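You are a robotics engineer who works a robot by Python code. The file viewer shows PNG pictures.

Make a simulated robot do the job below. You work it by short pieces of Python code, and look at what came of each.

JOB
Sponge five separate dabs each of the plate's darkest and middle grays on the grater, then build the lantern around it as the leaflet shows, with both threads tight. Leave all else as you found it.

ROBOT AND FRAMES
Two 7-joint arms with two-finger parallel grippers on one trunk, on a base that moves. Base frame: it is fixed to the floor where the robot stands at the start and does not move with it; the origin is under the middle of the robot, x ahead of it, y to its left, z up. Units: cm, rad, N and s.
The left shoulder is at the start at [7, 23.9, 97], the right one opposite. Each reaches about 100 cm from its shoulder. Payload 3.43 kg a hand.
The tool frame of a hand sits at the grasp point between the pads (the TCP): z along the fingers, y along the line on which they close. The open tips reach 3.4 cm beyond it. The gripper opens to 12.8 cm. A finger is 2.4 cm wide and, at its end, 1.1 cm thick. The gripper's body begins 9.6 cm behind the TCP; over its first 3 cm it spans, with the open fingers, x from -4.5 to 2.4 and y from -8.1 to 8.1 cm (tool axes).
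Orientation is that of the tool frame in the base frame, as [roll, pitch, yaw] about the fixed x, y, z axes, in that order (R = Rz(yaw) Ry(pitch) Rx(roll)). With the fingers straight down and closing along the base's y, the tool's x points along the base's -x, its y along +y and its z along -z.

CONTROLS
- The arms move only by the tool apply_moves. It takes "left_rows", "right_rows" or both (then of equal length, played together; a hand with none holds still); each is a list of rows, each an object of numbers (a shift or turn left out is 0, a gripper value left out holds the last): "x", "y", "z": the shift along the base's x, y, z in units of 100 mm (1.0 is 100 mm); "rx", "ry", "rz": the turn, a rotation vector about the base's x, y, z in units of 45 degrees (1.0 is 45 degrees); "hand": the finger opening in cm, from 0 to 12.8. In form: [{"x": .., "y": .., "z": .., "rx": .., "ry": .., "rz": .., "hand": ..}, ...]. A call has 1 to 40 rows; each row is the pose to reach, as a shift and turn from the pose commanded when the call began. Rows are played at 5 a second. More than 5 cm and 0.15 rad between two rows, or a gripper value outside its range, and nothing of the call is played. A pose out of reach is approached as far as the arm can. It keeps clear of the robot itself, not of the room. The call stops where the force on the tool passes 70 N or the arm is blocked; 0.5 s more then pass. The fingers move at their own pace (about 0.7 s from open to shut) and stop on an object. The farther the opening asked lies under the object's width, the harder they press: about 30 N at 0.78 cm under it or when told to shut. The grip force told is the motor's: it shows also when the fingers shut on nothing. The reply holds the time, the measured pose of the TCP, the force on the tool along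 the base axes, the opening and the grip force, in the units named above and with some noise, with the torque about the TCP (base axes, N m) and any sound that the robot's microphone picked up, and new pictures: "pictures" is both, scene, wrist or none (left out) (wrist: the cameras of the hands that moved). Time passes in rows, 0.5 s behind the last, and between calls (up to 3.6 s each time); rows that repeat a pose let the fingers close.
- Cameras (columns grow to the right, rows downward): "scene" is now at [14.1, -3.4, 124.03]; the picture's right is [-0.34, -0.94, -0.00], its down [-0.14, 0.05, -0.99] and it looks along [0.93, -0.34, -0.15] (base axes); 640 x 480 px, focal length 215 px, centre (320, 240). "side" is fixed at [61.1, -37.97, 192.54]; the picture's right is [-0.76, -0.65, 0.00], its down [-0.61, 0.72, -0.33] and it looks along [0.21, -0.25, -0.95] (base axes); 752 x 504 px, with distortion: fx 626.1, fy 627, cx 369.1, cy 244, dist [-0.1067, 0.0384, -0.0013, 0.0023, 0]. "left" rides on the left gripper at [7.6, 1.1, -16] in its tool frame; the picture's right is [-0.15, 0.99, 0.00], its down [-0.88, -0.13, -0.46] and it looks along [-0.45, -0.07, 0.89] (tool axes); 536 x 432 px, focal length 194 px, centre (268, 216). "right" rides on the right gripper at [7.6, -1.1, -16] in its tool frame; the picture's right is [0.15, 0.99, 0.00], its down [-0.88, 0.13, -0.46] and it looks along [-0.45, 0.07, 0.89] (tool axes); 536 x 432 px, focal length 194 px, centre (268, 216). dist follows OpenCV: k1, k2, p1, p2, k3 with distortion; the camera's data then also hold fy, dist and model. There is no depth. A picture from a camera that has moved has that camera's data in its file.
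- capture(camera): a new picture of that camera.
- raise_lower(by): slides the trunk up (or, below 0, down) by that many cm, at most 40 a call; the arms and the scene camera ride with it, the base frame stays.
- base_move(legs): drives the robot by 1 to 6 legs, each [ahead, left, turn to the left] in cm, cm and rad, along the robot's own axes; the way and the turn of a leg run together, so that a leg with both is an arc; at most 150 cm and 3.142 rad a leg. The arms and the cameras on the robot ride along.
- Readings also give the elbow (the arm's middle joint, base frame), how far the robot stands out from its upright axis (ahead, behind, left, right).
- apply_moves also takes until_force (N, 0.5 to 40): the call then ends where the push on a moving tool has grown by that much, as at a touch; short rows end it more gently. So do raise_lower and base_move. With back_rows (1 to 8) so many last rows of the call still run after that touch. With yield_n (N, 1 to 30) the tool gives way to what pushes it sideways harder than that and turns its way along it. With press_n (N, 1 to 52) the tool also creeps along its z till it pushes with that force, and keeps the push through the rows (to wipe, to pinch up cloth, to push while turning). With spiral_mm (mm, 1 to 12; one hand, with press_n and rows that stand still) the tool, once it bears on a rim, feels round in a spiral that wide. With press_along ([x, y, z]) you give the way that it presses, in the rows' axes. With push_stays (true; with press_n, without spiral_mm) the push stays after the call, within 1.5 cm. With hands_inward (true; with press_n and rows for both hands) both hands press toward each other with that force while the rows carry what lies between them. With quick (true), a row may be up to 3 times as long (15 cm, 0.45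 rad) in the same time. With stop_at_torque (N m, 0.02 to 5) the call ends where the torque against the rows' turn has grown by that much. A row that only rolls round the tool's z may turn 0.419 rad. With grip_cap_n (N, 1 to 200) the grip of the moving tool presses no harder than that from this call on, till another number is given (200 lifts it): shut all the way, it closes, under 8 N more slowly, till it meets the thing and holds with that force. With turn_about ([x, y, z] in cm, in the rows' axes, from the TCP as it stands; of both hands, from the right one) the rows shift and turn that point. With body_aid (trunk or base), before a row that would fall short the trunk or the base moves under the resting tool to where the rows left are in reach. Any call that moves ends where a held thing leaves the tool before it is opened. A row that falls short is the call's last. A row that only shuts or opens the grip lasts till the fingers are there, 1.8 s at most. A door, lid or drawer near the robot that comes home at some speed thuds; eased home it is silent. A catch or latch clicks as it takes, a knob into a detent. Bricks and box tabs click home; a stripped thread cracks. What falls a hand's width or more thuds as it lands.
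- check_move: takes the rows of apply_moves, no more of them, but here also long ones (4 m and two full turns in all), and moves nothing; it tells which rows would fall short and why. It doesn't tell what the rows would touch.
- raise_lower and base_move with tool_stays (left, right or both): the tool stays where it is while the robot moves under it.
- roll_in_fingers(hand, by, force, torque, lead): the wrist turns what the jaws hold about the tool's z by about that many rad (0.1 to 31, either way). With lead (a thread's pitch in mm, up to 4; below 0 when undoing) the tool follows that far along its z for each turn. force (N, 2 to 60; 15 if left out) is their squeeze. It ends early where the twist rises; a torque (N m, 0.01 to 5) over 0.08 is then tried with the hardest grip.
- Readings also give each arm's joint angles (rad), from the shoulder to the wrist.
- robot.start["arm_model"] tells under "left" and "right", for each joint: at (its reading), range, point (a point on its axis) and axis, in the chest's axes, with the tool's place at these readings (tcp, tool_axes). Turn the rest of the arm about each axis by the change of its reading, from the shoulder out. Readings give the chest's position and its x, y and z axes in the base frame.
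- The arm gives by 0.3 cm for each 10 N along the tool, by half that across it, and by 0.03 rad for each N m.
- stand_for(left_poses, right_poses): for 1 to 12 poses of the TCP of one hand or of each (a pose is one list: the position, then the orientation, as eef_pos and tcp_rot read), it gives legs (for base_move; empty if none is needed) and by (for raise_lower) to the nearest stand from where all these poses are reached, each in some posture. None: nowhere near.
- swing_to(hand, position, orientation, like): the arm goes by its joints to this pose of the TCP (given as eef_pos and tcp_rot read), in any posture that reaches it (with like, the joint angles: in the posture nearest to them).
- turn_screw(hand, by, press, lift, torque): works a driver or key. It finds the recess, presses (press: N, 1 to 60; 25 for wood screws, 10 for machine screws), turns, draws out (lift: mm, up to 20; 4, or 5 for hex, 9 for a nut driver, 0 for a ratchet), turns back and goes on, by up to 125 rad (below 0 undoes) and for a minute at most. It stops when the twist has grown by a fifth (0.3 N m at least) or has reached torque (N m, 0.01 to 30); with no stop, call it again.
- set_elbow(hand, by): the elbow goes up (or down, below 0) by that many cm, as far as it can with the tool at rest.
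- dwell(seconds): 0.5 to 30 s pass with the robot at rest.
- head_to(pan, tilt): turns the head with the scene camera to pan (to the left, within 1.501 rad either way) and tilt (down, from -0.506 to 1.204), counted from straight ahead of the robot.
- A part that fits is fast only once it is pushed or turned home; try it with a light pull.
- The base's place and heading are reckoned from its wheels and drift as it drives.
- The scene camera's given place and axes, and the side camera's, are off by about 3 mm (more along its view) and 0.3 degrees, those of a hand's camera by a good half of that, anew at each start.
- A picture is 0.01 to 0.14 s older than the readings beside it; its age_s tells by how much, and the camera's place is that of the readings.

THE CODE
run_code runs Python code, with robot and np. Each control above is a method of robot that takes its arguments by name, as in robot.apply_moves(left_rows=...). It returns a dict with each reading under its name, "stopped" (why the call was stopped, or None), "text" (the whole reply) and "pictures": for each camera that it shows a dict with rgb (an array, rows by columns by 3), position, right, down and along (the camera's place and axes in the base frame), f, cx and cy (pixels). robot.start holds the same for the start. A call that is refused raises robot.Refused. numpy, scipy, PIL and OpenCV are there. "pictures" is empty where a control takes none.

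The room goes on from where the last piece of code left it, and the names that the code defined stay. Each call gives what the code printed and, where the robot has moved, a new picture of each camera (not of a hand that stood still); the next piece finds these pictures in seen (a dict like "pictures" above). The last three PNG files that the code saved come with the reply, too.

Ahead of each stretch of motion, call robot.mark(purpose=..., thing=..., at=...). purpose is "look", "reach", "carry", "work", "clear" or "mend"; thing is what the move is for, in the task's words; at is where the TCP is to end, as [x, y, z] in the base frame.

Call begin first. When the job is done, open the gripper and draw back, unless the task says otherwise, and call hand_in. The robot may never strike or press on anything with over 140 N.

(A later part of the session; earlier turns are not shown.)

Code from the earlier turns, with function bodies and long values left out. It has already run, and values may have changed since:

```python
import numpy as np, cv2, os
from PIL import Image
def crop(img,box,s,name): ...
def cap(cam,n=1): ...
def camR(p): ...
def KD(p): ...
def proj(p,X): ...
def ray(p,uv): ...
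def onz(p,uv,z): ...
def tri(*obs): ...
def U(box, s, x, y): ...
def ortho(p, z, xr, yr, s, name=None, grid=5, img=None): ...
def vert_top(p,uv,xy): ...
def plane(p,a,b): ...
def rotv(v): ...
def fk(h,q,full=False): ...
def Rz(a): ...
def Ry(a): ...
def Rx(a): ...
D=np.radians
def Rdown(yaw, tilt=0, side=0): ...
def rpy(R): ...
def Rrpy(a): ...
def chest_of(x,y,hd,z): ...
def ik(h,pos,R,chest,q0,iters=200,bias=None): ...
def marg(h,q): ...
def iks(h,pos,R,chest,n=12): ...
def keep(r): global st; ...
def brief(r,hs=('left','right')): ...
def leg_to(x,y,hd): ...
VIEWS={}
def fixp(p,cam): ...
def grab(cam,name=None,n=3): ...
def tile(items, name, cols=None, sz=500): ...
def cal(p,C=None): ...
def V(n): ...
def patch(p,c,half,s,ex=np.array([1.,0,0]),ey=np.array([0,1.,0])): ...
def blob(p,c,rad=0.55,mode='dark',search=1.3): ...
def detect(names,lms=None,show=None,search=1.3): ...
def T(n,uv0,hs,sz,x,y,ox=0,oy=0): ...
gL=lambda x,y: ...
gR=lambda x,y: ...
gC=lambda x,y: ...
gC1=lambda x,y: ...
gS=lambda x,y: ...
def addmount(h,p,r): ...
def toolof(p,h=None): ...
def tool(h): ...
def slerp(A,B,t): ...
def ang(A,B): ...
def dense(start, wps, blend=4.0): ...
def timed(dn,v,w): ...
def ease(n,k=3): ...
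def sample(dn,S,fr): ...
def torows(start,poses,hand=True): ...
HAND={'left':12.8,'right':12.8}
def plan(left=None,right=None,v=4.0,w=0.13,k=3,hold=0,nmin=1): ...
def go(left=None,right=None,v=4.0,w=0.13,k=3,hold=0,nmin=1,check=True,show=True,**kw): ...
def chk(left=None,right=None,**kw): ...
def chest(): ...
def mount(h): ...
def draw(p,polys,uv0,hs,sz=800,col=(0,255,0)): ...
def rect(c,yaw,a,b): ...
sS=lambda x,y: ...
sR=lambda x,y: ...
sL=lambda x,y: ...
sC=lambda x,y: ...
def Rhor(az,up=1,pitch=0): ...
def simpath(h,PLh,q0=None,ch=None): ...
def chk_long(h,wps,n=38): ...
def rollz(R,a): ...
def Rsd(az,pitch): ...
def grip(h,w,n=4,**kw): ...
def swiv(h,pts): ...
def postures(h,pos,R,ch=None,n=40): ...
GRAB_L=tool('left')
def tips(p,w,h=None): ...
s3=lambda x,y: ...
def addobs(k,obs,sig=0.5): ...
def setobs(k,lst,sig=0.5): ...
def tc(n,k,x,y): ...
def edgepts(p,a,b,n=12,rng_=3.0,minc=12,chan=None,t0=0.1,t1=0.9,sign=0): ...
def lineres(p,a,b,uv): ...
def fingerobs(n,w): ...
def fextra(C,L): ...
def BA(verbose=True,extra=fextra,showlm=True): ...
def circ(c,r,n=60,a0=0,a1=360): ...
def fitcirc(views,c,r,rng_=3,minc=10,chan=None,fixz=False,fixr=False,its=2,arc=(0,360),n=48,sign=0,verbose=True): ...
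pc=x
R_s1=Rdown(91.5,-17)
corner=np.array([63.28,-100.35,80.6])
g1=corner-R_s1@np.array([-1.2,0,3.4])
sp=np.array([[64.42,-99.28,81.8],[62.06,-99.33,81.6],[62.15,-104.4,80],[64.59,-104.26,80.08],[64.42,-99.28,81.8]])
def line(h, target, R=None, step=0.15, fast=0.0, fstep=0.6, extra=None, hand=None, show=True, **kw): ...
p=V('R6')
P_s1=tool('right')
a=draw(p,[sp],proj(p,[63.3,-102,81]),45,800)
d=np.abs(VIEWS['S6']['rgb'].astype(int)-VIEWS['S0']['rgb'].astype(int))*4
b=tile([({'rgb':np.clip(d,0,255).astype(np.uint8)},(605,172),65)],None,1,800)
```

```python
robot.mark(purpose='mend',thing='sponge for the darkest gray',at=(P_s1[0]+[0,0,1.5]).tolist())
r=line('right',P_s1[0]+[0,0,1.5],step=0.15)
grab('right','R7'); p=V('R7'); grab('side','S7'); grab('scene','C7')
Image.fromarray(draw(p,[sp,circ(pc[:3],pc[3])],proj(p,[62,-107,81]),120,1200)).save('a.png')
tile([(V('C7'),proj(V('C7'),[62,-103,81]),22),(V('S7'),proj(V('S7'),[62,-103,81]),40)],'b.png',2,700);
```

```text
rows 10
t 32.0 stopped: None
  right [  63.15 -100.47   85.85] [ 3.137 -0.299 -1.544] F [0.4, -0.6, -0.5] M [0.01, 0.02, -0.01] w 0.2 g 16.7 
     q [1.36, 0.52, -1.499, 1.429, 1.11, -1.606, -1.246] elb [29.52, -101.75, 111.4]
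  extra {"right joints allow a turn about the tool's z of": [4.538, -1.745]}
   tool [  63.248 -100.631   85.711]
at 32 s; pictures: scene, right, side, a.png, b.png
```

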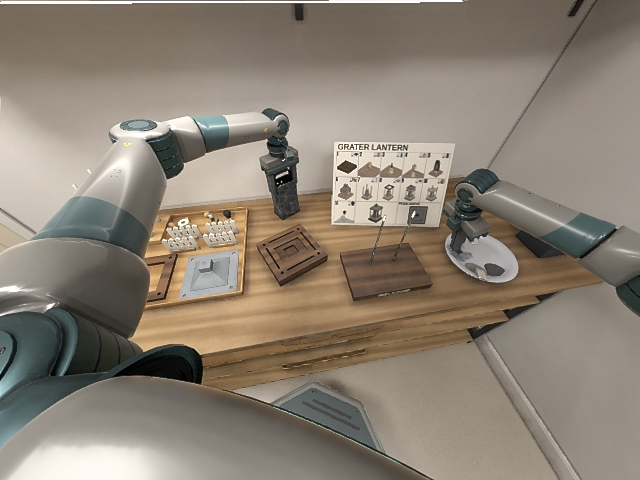

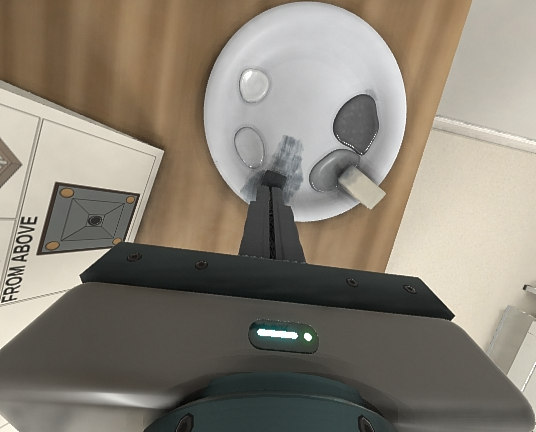

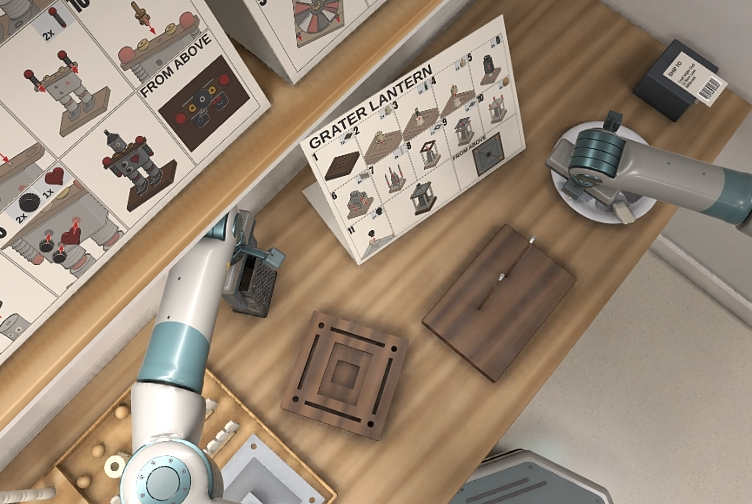

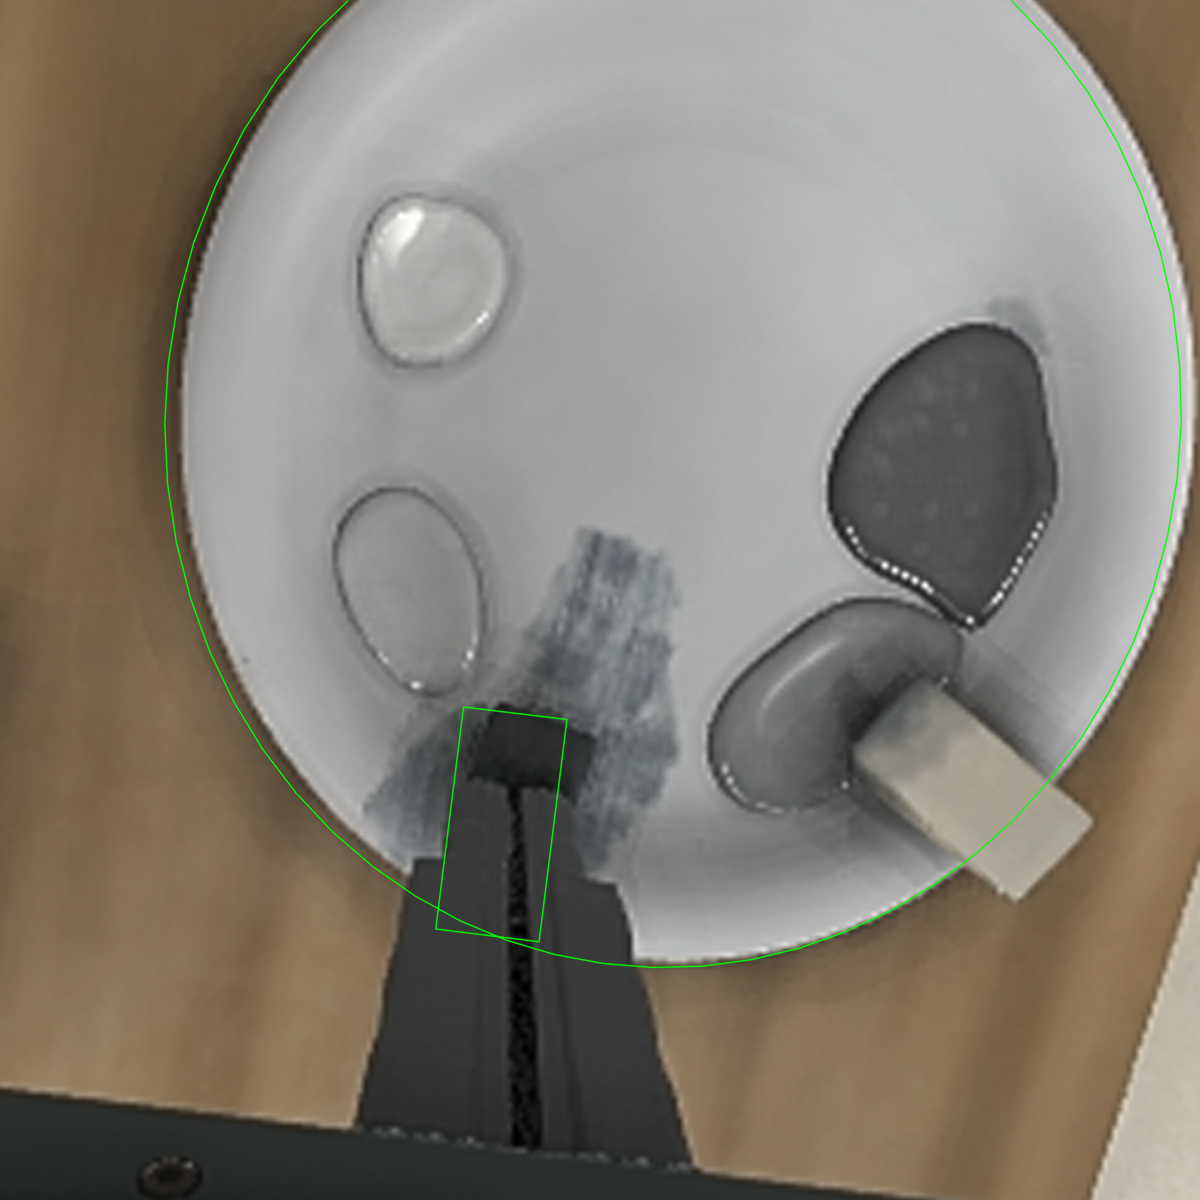

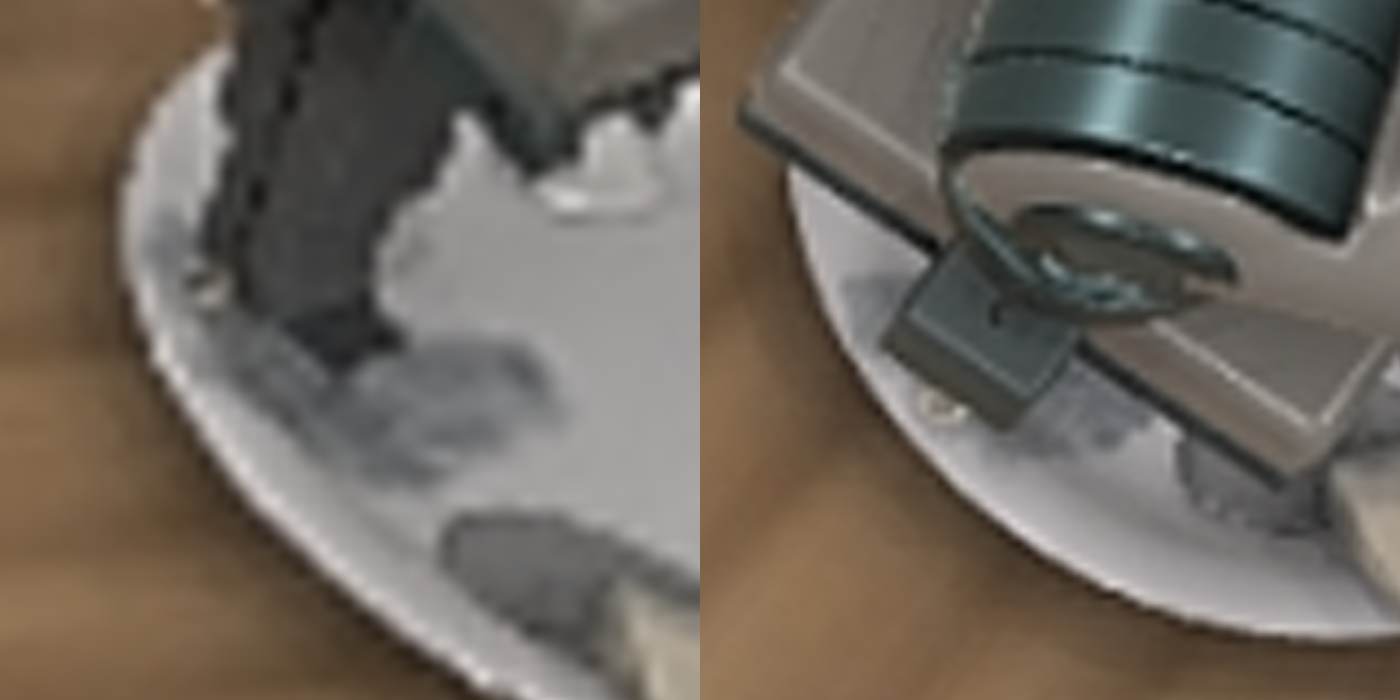

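```python
def gam(p,g=0.55):
    q=dict(p); q['rgb']=(255*(p['rgb']/255.)**g).astype(np.uint8); return q
tile([(gam(VIEWS[n]),(272,185),28) for n in ['R5','R6','R7']],'a.png',3,530)
tile([(gam(V(n),0.8),proj(V(n),[63.3,-101,82]),18) for n in ['S0','S6','S7']],'b.png',3,530);
```

```text
at 32 s; pictures: a.png, b.png
```

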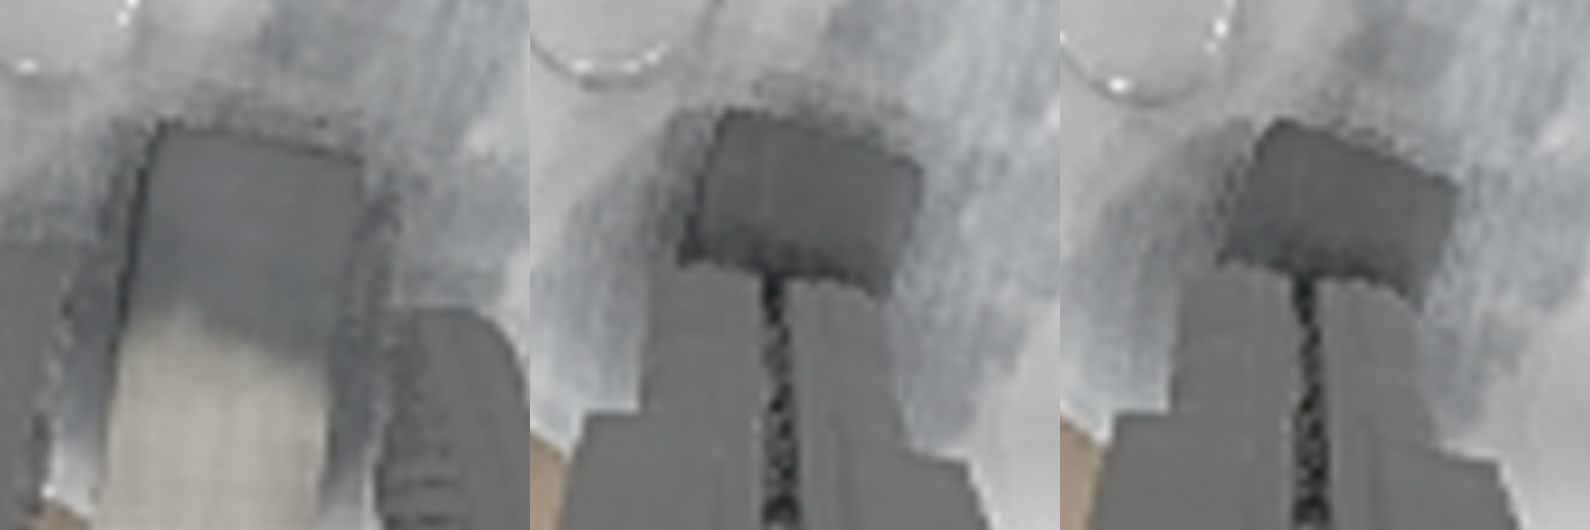

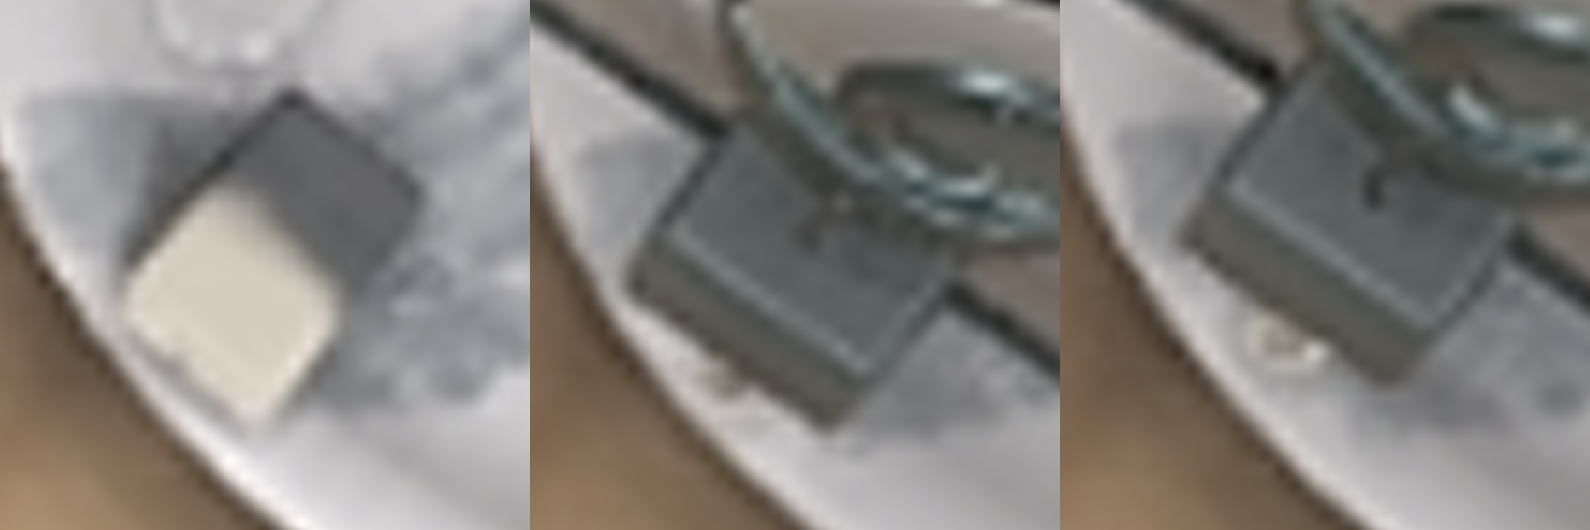

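```python
robot.mark(purpose='carry',thing='sponge for the darkest gray',at=(P_s1[0]+[0,0,5.5]).tolist())
r=go(right=[(P_s1[0]+[0,0,5.5],None)],v=1.5)
grab('right','R8'); grab('side','S8'); grab('scene','C8')
tile([(gam(VIEWS['R8']),(272,185),40),(V('C8'),proj(V('C8'),[63,-102,84]),18),(V('S8'),proj(V('S8'),[63,-102,83]),30)],'a.png',3,530);
```

```text
rows 5
t 33.5 stopped: None
  right [  63.18 -100.65   89.79] [ 3.137 -0.299 -1.544] F [-0.8, -0.1, 0.5] M [-0.01, 0.03, -0.01] w 0.2 g 17.4 
     q [1.408, 0.529, -1.473, 1.454, 1.145, -1.665, -1.253] elb [29.83, -102.24, 113.33]
  extra {"right joints allow a turn about the tool's z of": [4.538, -1.745]}
at 34 s; pictures: scene, right, side, a.png
```

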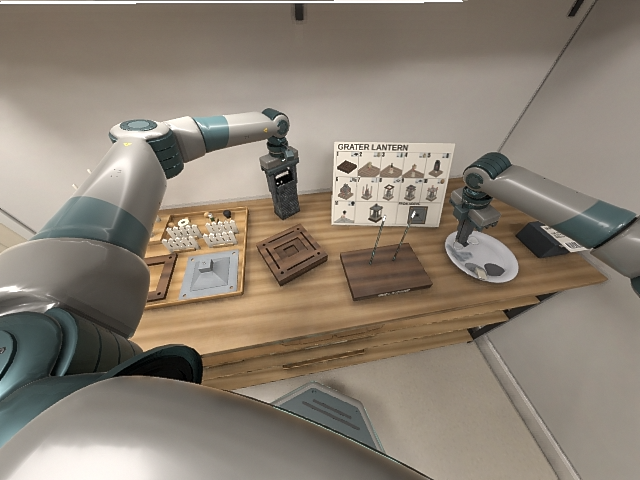

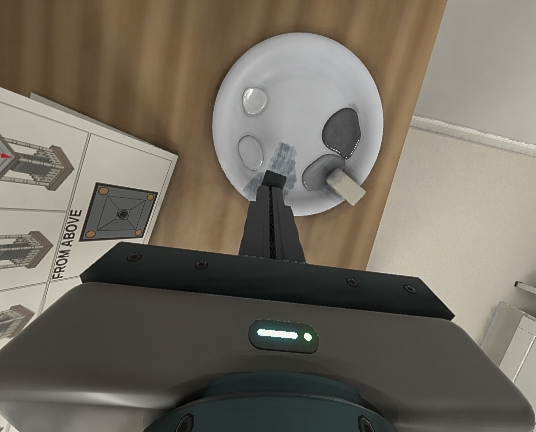

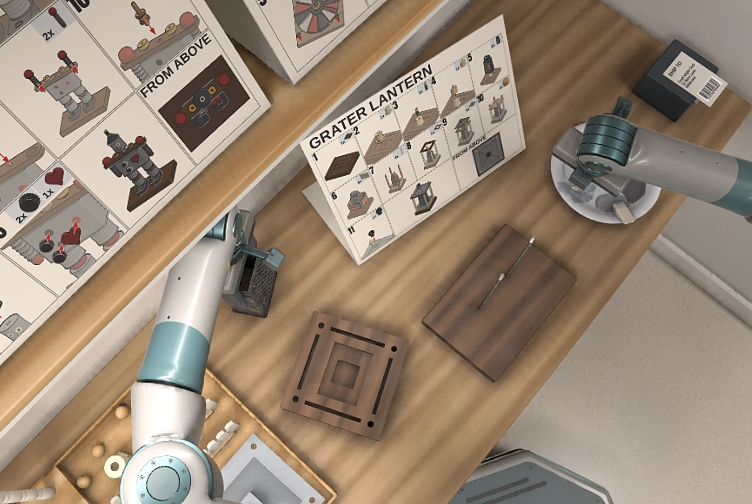

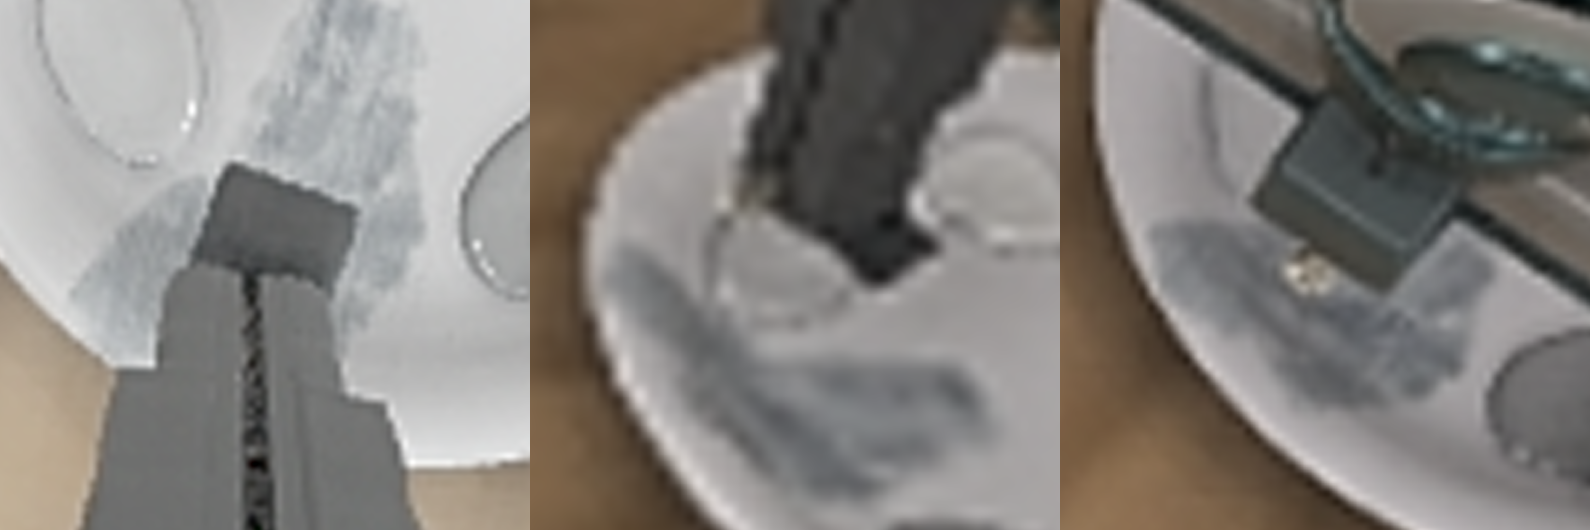

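```python
t8,R8=toolof(VIEWS['R8'])
a8=lambda x,y:T('R8',(272,185),40,530,x,y); c8=lambda x,y:T('C8',proj(V('C8'),[63,-102,84]),18,530,x,y,530,0)
for o in [(a8(232,162),c8(937,245)),(a8(358,208),c8(882,288)),(a8(358,208),c8(895,275))]:
    X,e=tri(*o); print(X,e,R8.T@(X-t8))
# before the grip, in the tool frame
for X in sp[:4]: print(P_s1[1].T@(X-P_s1[0]))
p=V('R8')
for uv in [a8(232,162)[1],a8(358,208)[1]]:
    o,d=ray(p,uv); print([R8.T@(o+d*s-t8) for s in (21,21.5,22,22.5)])
x=fitcirc([V('R8')],[60.3,-110.3,80.41],11.37,chan=[-1,0,1.],fixz=True); pc2=x
ortho(V('R8'),79.3,(48,73),(-123,-97),40,'a.png',2);
```

```text
[  63.23  -104.778   84.304] [0.73, 0.73] [2.469 0.178 6.495]
[  61.739 -103.773   84.002] [0.35, 0.35] [1.379 1.639 6.484]
[  61.762 -103.783   84.471] [0.29, 0.29] [1.526 1.619 6.039]
[-1.895 -1.157  1.877]
[-1.972  1.202  2.072]
[2.402 1.248 5.094]
[ 2.36  -1.195  4.987]
[array([ 2.562, -0.507,  4.38 ]), array([ 2.448, -0.49 ,  4.866]), array([ 2.333, -0.472,  5.353]), array([ 2.219, -0.454,  5.839])]
[array([2.202, 1.58 , 4.108]), array([2.079, 1.648, 4.588]), array([1.956, 1.715, 5.068]), array([1.832, 1.782, 5.547])]
[  60.372 -110.254   80.41    11.379] [37] 0.04937694011466758
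at 34 s; pictures: a.png
```

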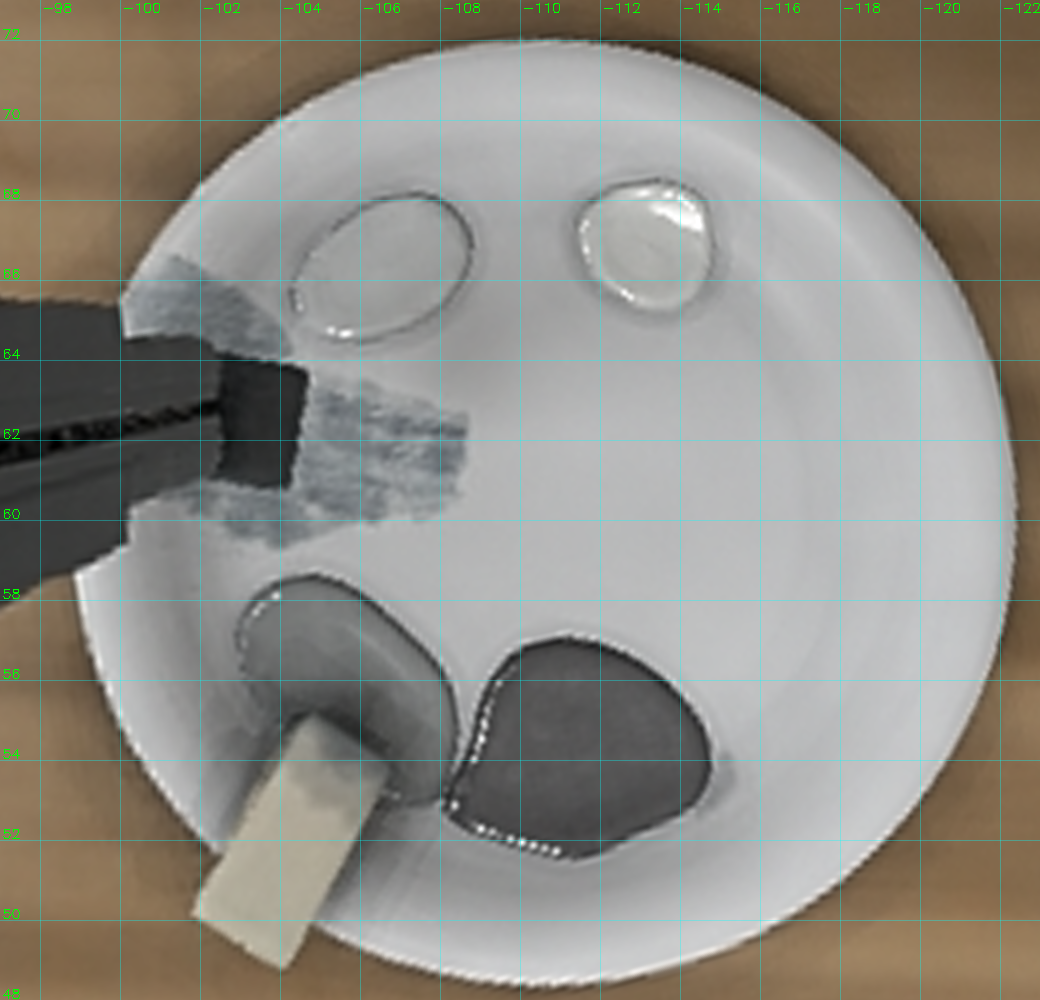

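```python
def boxpts(lo,hi,s=1.0):
    ax=[np.linspace(a,b,max(2,int(np.ceil((b-a)/s))+1)) for a,b in zip(lo,hi)]
    Gd=np.stack(np.meshgrid(*ax,indexing='ij'),-1).reshape(-1,3)
    m=np.zeros(len(Gd),bool)
    for i in range(3): m|=(np.abs(Gd[:,i]-lo[i])<1e-9)|(np.abs(Gd[:,i]-hi[i])<1e-9)
    return Gd[m]
def handpts(h,w,held=None):
    sg=1 if h=='left' else -1; Pn=[]
    for s in (1,-1):
        a,b=sorted([s*w/2,s*(w/2+1.1)]); Pn.append(boxpts([-1.2,a,0.5],[1.2,b,3.4],0.6))
        a,b=sorted([s*w/2,s*(w/2+1.8)]); Pn.append(boxpts([-1.3,a,-9.6],[1.3,b,0.5],0.9))
    Pn.append(boxpts([-4.5,-8.2,-16],[3.0,8.2,-9.6],1.2)); Pn.append(boxpts([-5.5,-5.5,-29.5],[5.5,5.5,-16],2)); Pn.append(boxpts([5.5,1.1*sg-2.2,-20],[10.5,1.1*sg+2.2,-15],1.2))
    if held is not None: Pn.append(held)
    return np.vstack(Pn)
from scipy.spatial import cKDTree
def segpts(a,b,s=0.5): a,b=np.array(a,float),np.array(b,float); return a+(b-a)*np.linspace(0,1,int(np.linalg.norm(b-a)/s)+2)[:,None]
OBST={'rods':np.vstack([segpts((63,-71.2,81),(63,-71.2,104)),segpts((62.9,-79.3,81),(62.9,-79.3,104))]),
      'welcome':boxpts([52,-87.5,79],[69.5,-61.5,81.8]),
      'leaflet':np.vstack([segpts(np.array([85.7,-63.7,79.2])*(1-t)+np.array([75.9,-104.6,79.3])*t,np.array([100.3,-67,105.8])*(1-t)+np.array([90.5,-108,105.8])*t,1) for t in np.linspace(0,1,42)]),
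      'shelf':boxpts([85.5,-120,137.5],[108,40,142.5],1.5),
      'wall':boxpts([108,-120,79],[108.1,40,140],1.5)}
TREES={}
def clear(h,PLh,held=None,skip=(),w=None,table=True):
    out={}
    for i,(p,R,ww) in enumerate(PLh):
        W=handpts(h,ww if w is None else w,held)@R.T+p
        for k,o in OBST.items():
            if k in skip: continue
            if k not in TREES or TREES[k][0] is not o: TREES[k]=(o,cKDTree(o))
            d=TREES[k][1].query(W,distance_upper_bound=10)[0].min()
            if d<out.get(k,(10,))[0]: out[k]=(round(float(d),1),i)
        m=W[:,0]>44
        if table and m.any():
            d=W[m,2].min()-79.2
            if d<out.get('table',(10,))[0]: out['table']=(round(float(d),1),i)
    return out
def between(PL,hl=None,hr=None,wl=None,wr=None):
    n=max(len(v) for v in PL.values()); best=(99,0)
    cur={h:PL[h] if h in PL else [(*tool(h),HAND[h])]*n for h in ('left','right')}
    for i in range(n):
        A=handpts('left',cur['left'][i][2] if wl is None else wl,hl)@cur['left'][i][1].T+cur['left'][i][0]; B=handpts('right',cur['right'][i][2] if wr is None else wr,hr)@cur['right'][i][1].T+cur['right'][i][0]
        best=min(best,(round(float(cKDTree(A).query(B)[0].min()),1),i))
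    return best
GR=boxpts([-3.1,-4.4,-8],[3.1,4.4,11.2],1)
hp=np.array([56,-88,108.]); haz,hpt=-80,30; RA=Rhor(haz,1,hpt)
SE=np.array([1.75,0.6,5.7]); SA=np.array([0.63,0.12,0.77]); SA/=np.linalg.norm(SA)
def Rdab(n,f,SA):
    # sponge axis along -n, tool leaning so that its fingers point towards f
    n=np.array(n,float); f=np.array(f,float); f=f-n*(f@n); f/=np.linalg.norm(f)
    ft=np.array([0,0,1.])-SA*SA[2]; ft/=np.linalg.norm(ft)
    return np.array([-n,f,np.cross(-n,f)]).T@np.array([SA,ft,np.cross(SA,ft)])
Rdip=Rdab([0,0,1],Rz(D(25))@[1,0,0],SA); dip=np.array([55.0,-111.2,79.15])
lw=[(GRAB_L[0]+[0,0,4],None),((84,-50,104),Rdown(15)),((73,-68,120),slerp(Rsd(haz,hpt+15),RA,0.3),None,8),(hp,RA)]
rw=[((60,-106,93),slerp(tool('right')[1],Rdip,0.45),None,6),(dip+[0,0,3]-Rdip@SE,Rdip)]
PL=chk(left=lw,right=rw)
print(clear('left',PL['left'],GR,w=8.1),clear('right',PL['right'],np.array([SE])),between(PL,GR,np.array([SE]),8.1))
```

```text
23 every row is in reach
{'wall': (2.8, 0), 'table': (1.2, 0), 'shelf': (0.2, 7), 'rods': (2.6, 16)} {'table': (3.0, 22)} (12.0, 22)
at 34 s; pictures: scene, side
```

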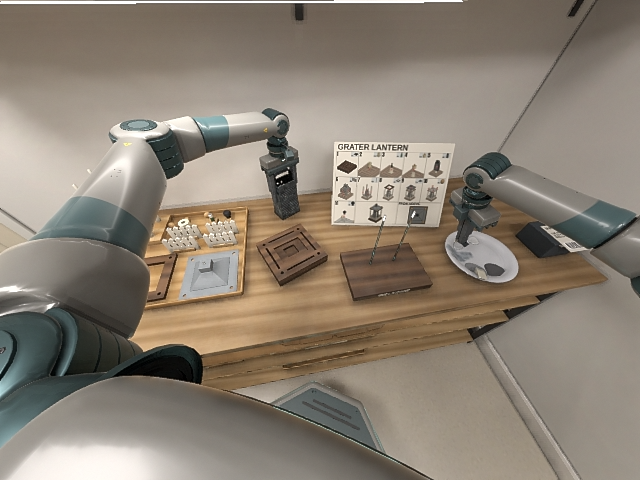

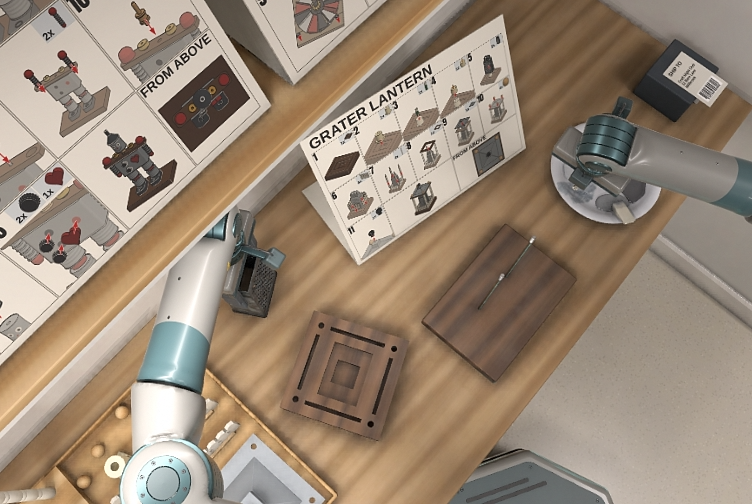

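```python
lw=[(GRAB_L[0]+[-1,0,4],None),((77,-50,101),slerp(Rdown(15),Rsd(haz,hpt+15),0.25),None,6),((71,-66,120),slerp(Rsd(haz,hpt+10),RA,0.3),None,8),((59,-85,114),slerp(Rsd(haz,hpt),RA,0.9),None,5),(hp,RA)]
PL=chk(left=lw,right=rw)
cl=clear('left',PL['left'],GR,w=8.1); print(cl,clear('right',PL['right'],np.array([SE])),between(PL,GR,np.array([SE]),8.1))
if cl.get('shelf',(10,))[0]>3.5 and cl.get('rods',(10,))[0]>3.5:
    robot.mark(purpose='carry',thing='grater and sponge, to the paint plate',at=hp.tolist())
    r=go(left=lw,right=rw)
    for c,n in [('left','L9'),('right','R9'),('side','S9'),('scene','C9')]: grab(c,n)
    t9,R9=toolof(VIEWS['R9']); E=t9+R9@SE
    Image.fromarray(np.hstack([draw(gam(V(n),0.7),[[E]],proj(V(n),E),hs,530) for n,hs in [('R9',40),('C9',18),('S9',26)]])).save('a.png')
```

```text
23 every row is in reach
{'wall': (3.1, 0), 'table': (1.2, 0), 'leaflet': (10.0, 3), 'shelf': (4.9, 8), 'rods': (4.1, 15)} {'table': (3.0, 22)} (12.0, 22)
rows 23
t 39.6 stopped: None
  left [ 55.84 -88.34 108.19] [ 3.135 -1.044 -1.388] F [0.4, -0.5, -1.3] M [0.07, -0.01, 0.0] w 8.1 g 29.4 
     q [1.4, 0.237, -1.347, 2.039, -2.499, 1.185, 1.016] elb [72.07, -41.55, 112.5]
  right [  52.98 -112.37   87.69] [-2.983  0.686 -2.464] F [-0.2, -0.7, 0.0] M [0.03, -0.01, 0.02] w 0.2 g 17.0 
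     q [0.983, 1.026, -1.004, 1.428, 1.758, -1.045, -0.998] elb [7.04, -106.94, 106.86]
  extra {"left joints allow a turn about the tool's z of": [5.236, -2.793], "right joints allow a turn about the tool's z of": [4.014, -1.92]}
at 40 s; pictures: scene, right, left, side, a.png
```

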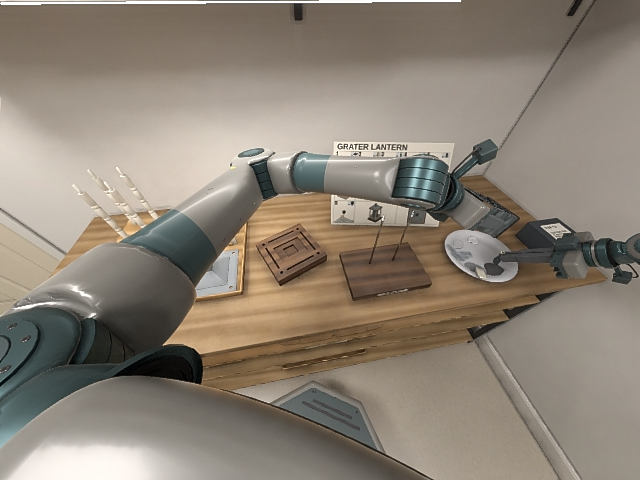

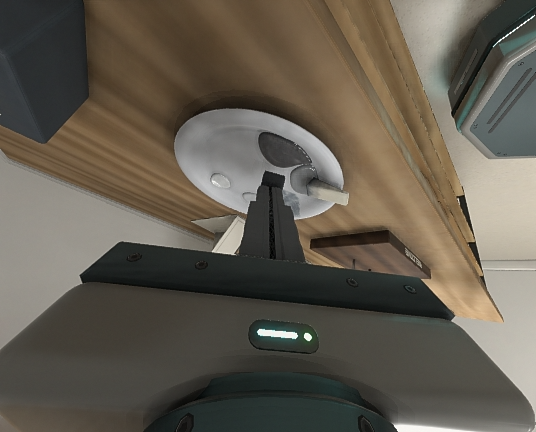

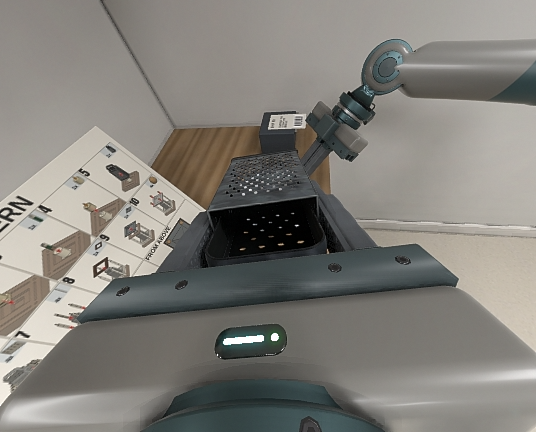

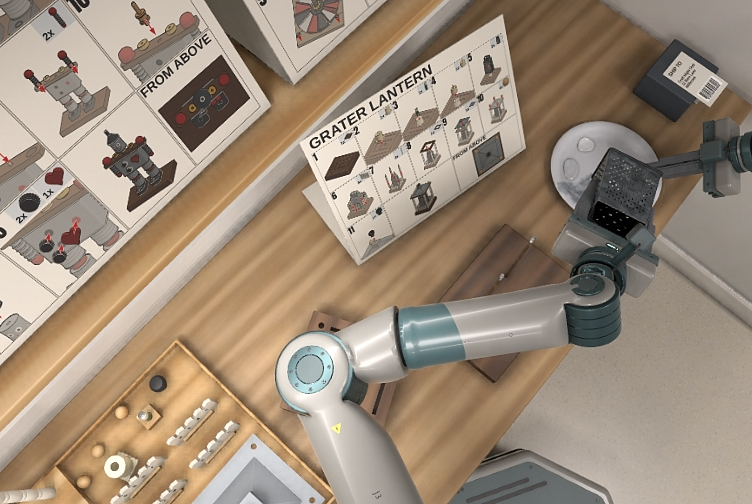

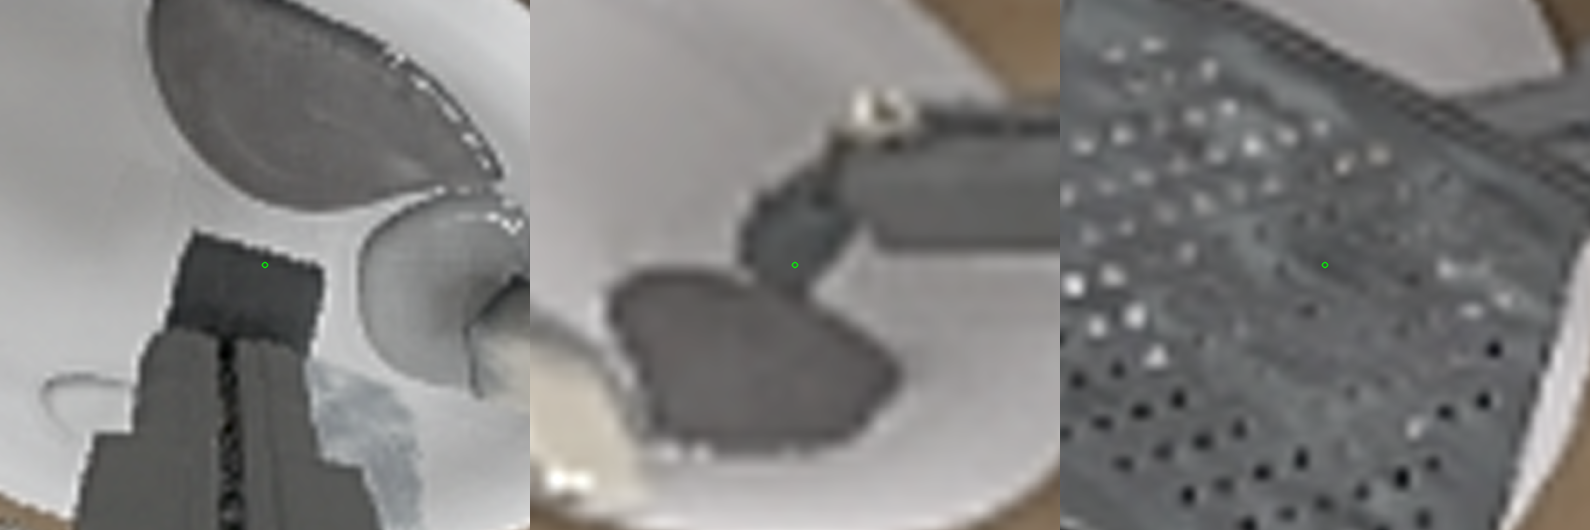

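```python
robot.mark(purpose='work',thing='sponge in the darkest gray',at=(dip-Rdip@SE).tolist())
r=line('right',dip+[0,0,-0.35]-Rdip@SE,Rdip,step=0.3,fast=2.0,fstep=0.7,extra=[[0,0,0]]*2,until_force=4)
grab('right','R10'); grab('scene','C10')
t_,R_=toolof(VIEWS['R10']); E=t_+R_@SE; print(E)
Image.fromarray(np.hstack([draw(gam(V(n),0.7),[[E]],proj(V(n),E),hs,700) for n,hs in [('R10',40),('C10',18)]])).save('a.png')
```

```text
rows 10
t 42.0 stopped: None
  right [  53.13 -112.38   84.39] [-2.988  0.676 -2.466] F [0.0, -0.1, 0.6] M [0.0, -0.01, -0.01] w 0.2 g 17.4 
     q [0.941, 1.0, -1.007, 1.389, 1.745, -1.016, -1.037] elb [7.36, -106.64, 105.81]
  extra {"right joints allow a turn about the tool's z of": [4.014, -1.92], 'left_mean force': [-0.43, -0.32, -0.88], 'right_mean force': [0.36, 0.23, 0.45]}
   tool [  53.175 -112.345   84.128]
[  55.069 -111.174   78.564]
at 42 s; pictures: scene, right, side, a.png
```

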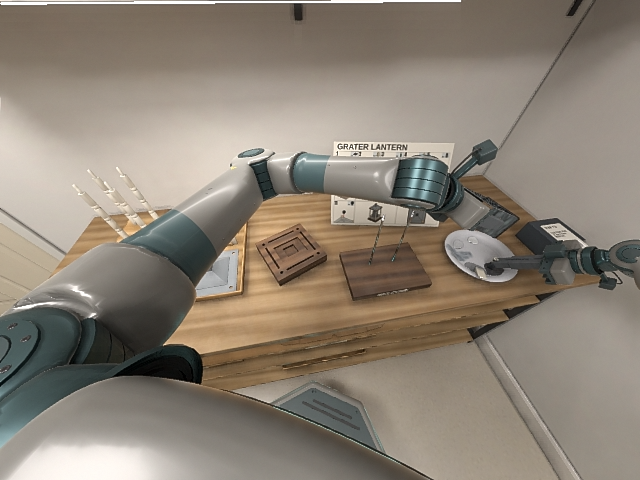

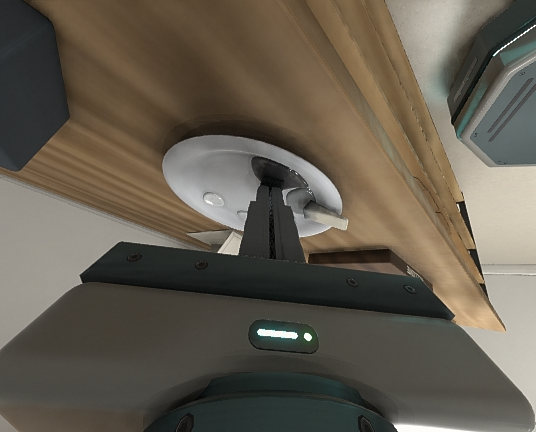

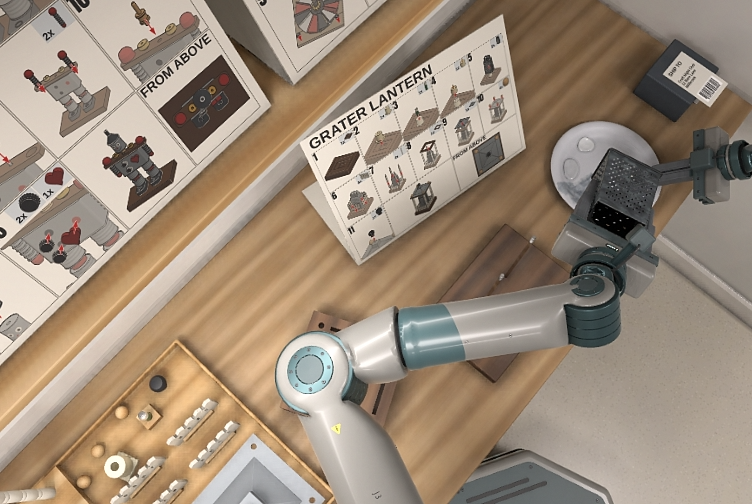

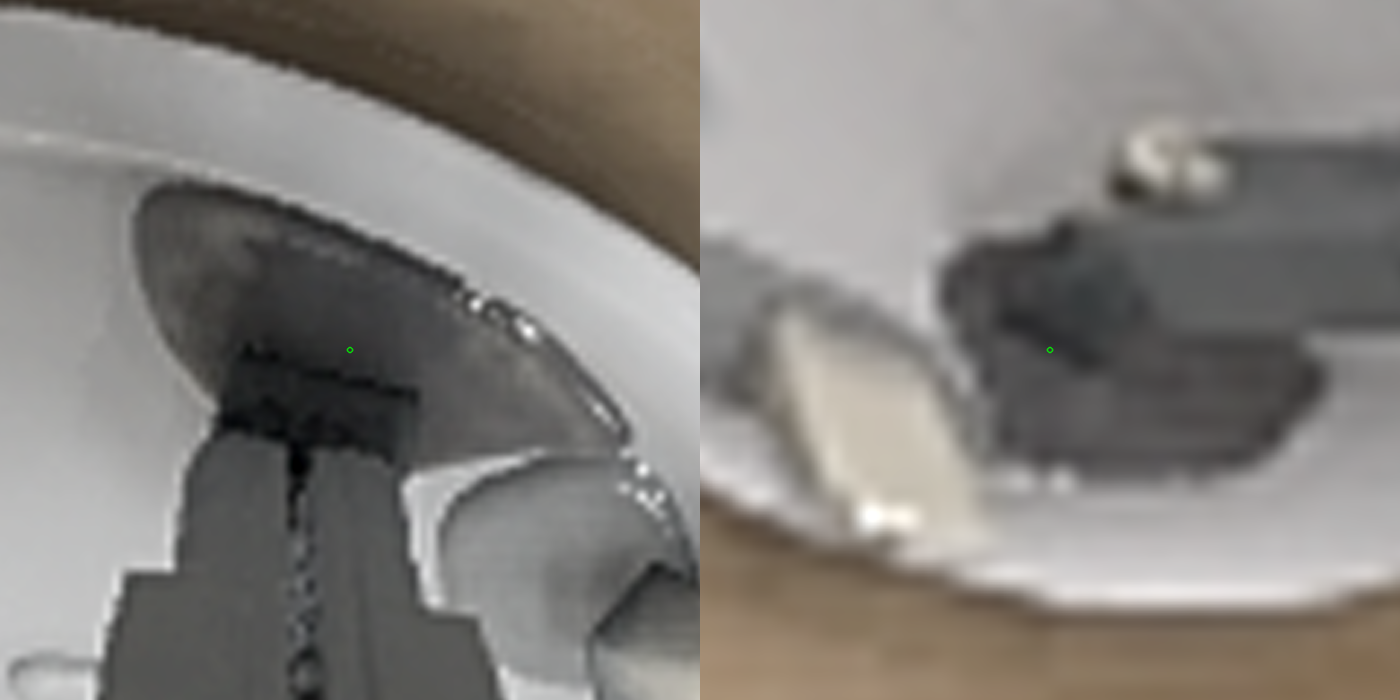

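```python
def face(side):
    t,R=tool('left')
    def pt(yt,zt): return t+R@np.array([side*(2.52+(zt+3.9)/15.1*0.58)-0.11,yt,zt])
    n=R@np.array([side,0,-0.038]); return pt,n/np.linalg.norm(n)
ptA,nA=face(1)
RdA=Rdab(nA,[1,0.17,0],SA)
spots=[(1.7,9.0),(-1.7,6.4),(1.7,3.8),(-1.7,1.2),(1.7,-1.4)]
def at(X,R): return np.array(X)-R@SE
rw=[(at(dip+[0,0,5],Rdip),Rdip),(at([54,-108,103],slerp(Rdip,RdA,0.7)),slerp(Rdip,RdA,0.7),None,6),(at(ptA(*spots[0])+nA*5,RdA),RdA),(at(ptA(*spots[0])+nA*2,RdA),RdA)]
PL=chk(right=rw); SP=boxpts(SE-[0.9,1.2,0.5],SE+[0.5,1.2,0.2],0.5)
print(clear('right',PL['right'],SP),between(PL,GR,SP,8.1),between({'right':PL['right'][:-3]},GR,SP,8.1))
robot.mark(purpose='work',thing='dab the darkest gray on the grater',at=at(ptA(*spots[0]),RdA).tolist())
r=go(right=rw,hold=1)
for c,n in [('left','L11'),('right','R11'),('side','S11')]: grab(c,n)
t_,R_=toolof(VIEWS['R11']); E=t_+R_@SE
fo=np.array([ptA(4.42,11.2),ptA(-4.42,11.2),ptA(-3.6,-3.9),ptA(3.6,-3.9),ptA(4.42,11.2)])
Image.fromarray(np.hstack([draw(gam(V(n),0.7),[[E],fo]+[[ptA(*s)] for s in spots],proj(V(n),E),hs,530) for n,hs in [('R11',80),('L11',45),('S11',50)]])).save('a.png')
```

```text
11 every row is in reach
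{'table': (0.1, 0)} (1.3, 10) (3.6, 7)
rows 12
t 44.9 stopped: None
  right [  54.22 -101.71  112.75] [2.656 0.693 3.139] F [0.1, -0.8, 0.0] M [-0.01, 0.0, 0.01] w 0.2 g 17.4 
     q [1.351, 1.014, -0.948, 1.628, 1.967, -1.346, -0.126] elb [9.84, -108.84, 115.04]
  extra {"right joints allow a turn about the tool's z of": [3.316, -2.967]}
at 45 s; pictures: scene, right, side, a.png
```

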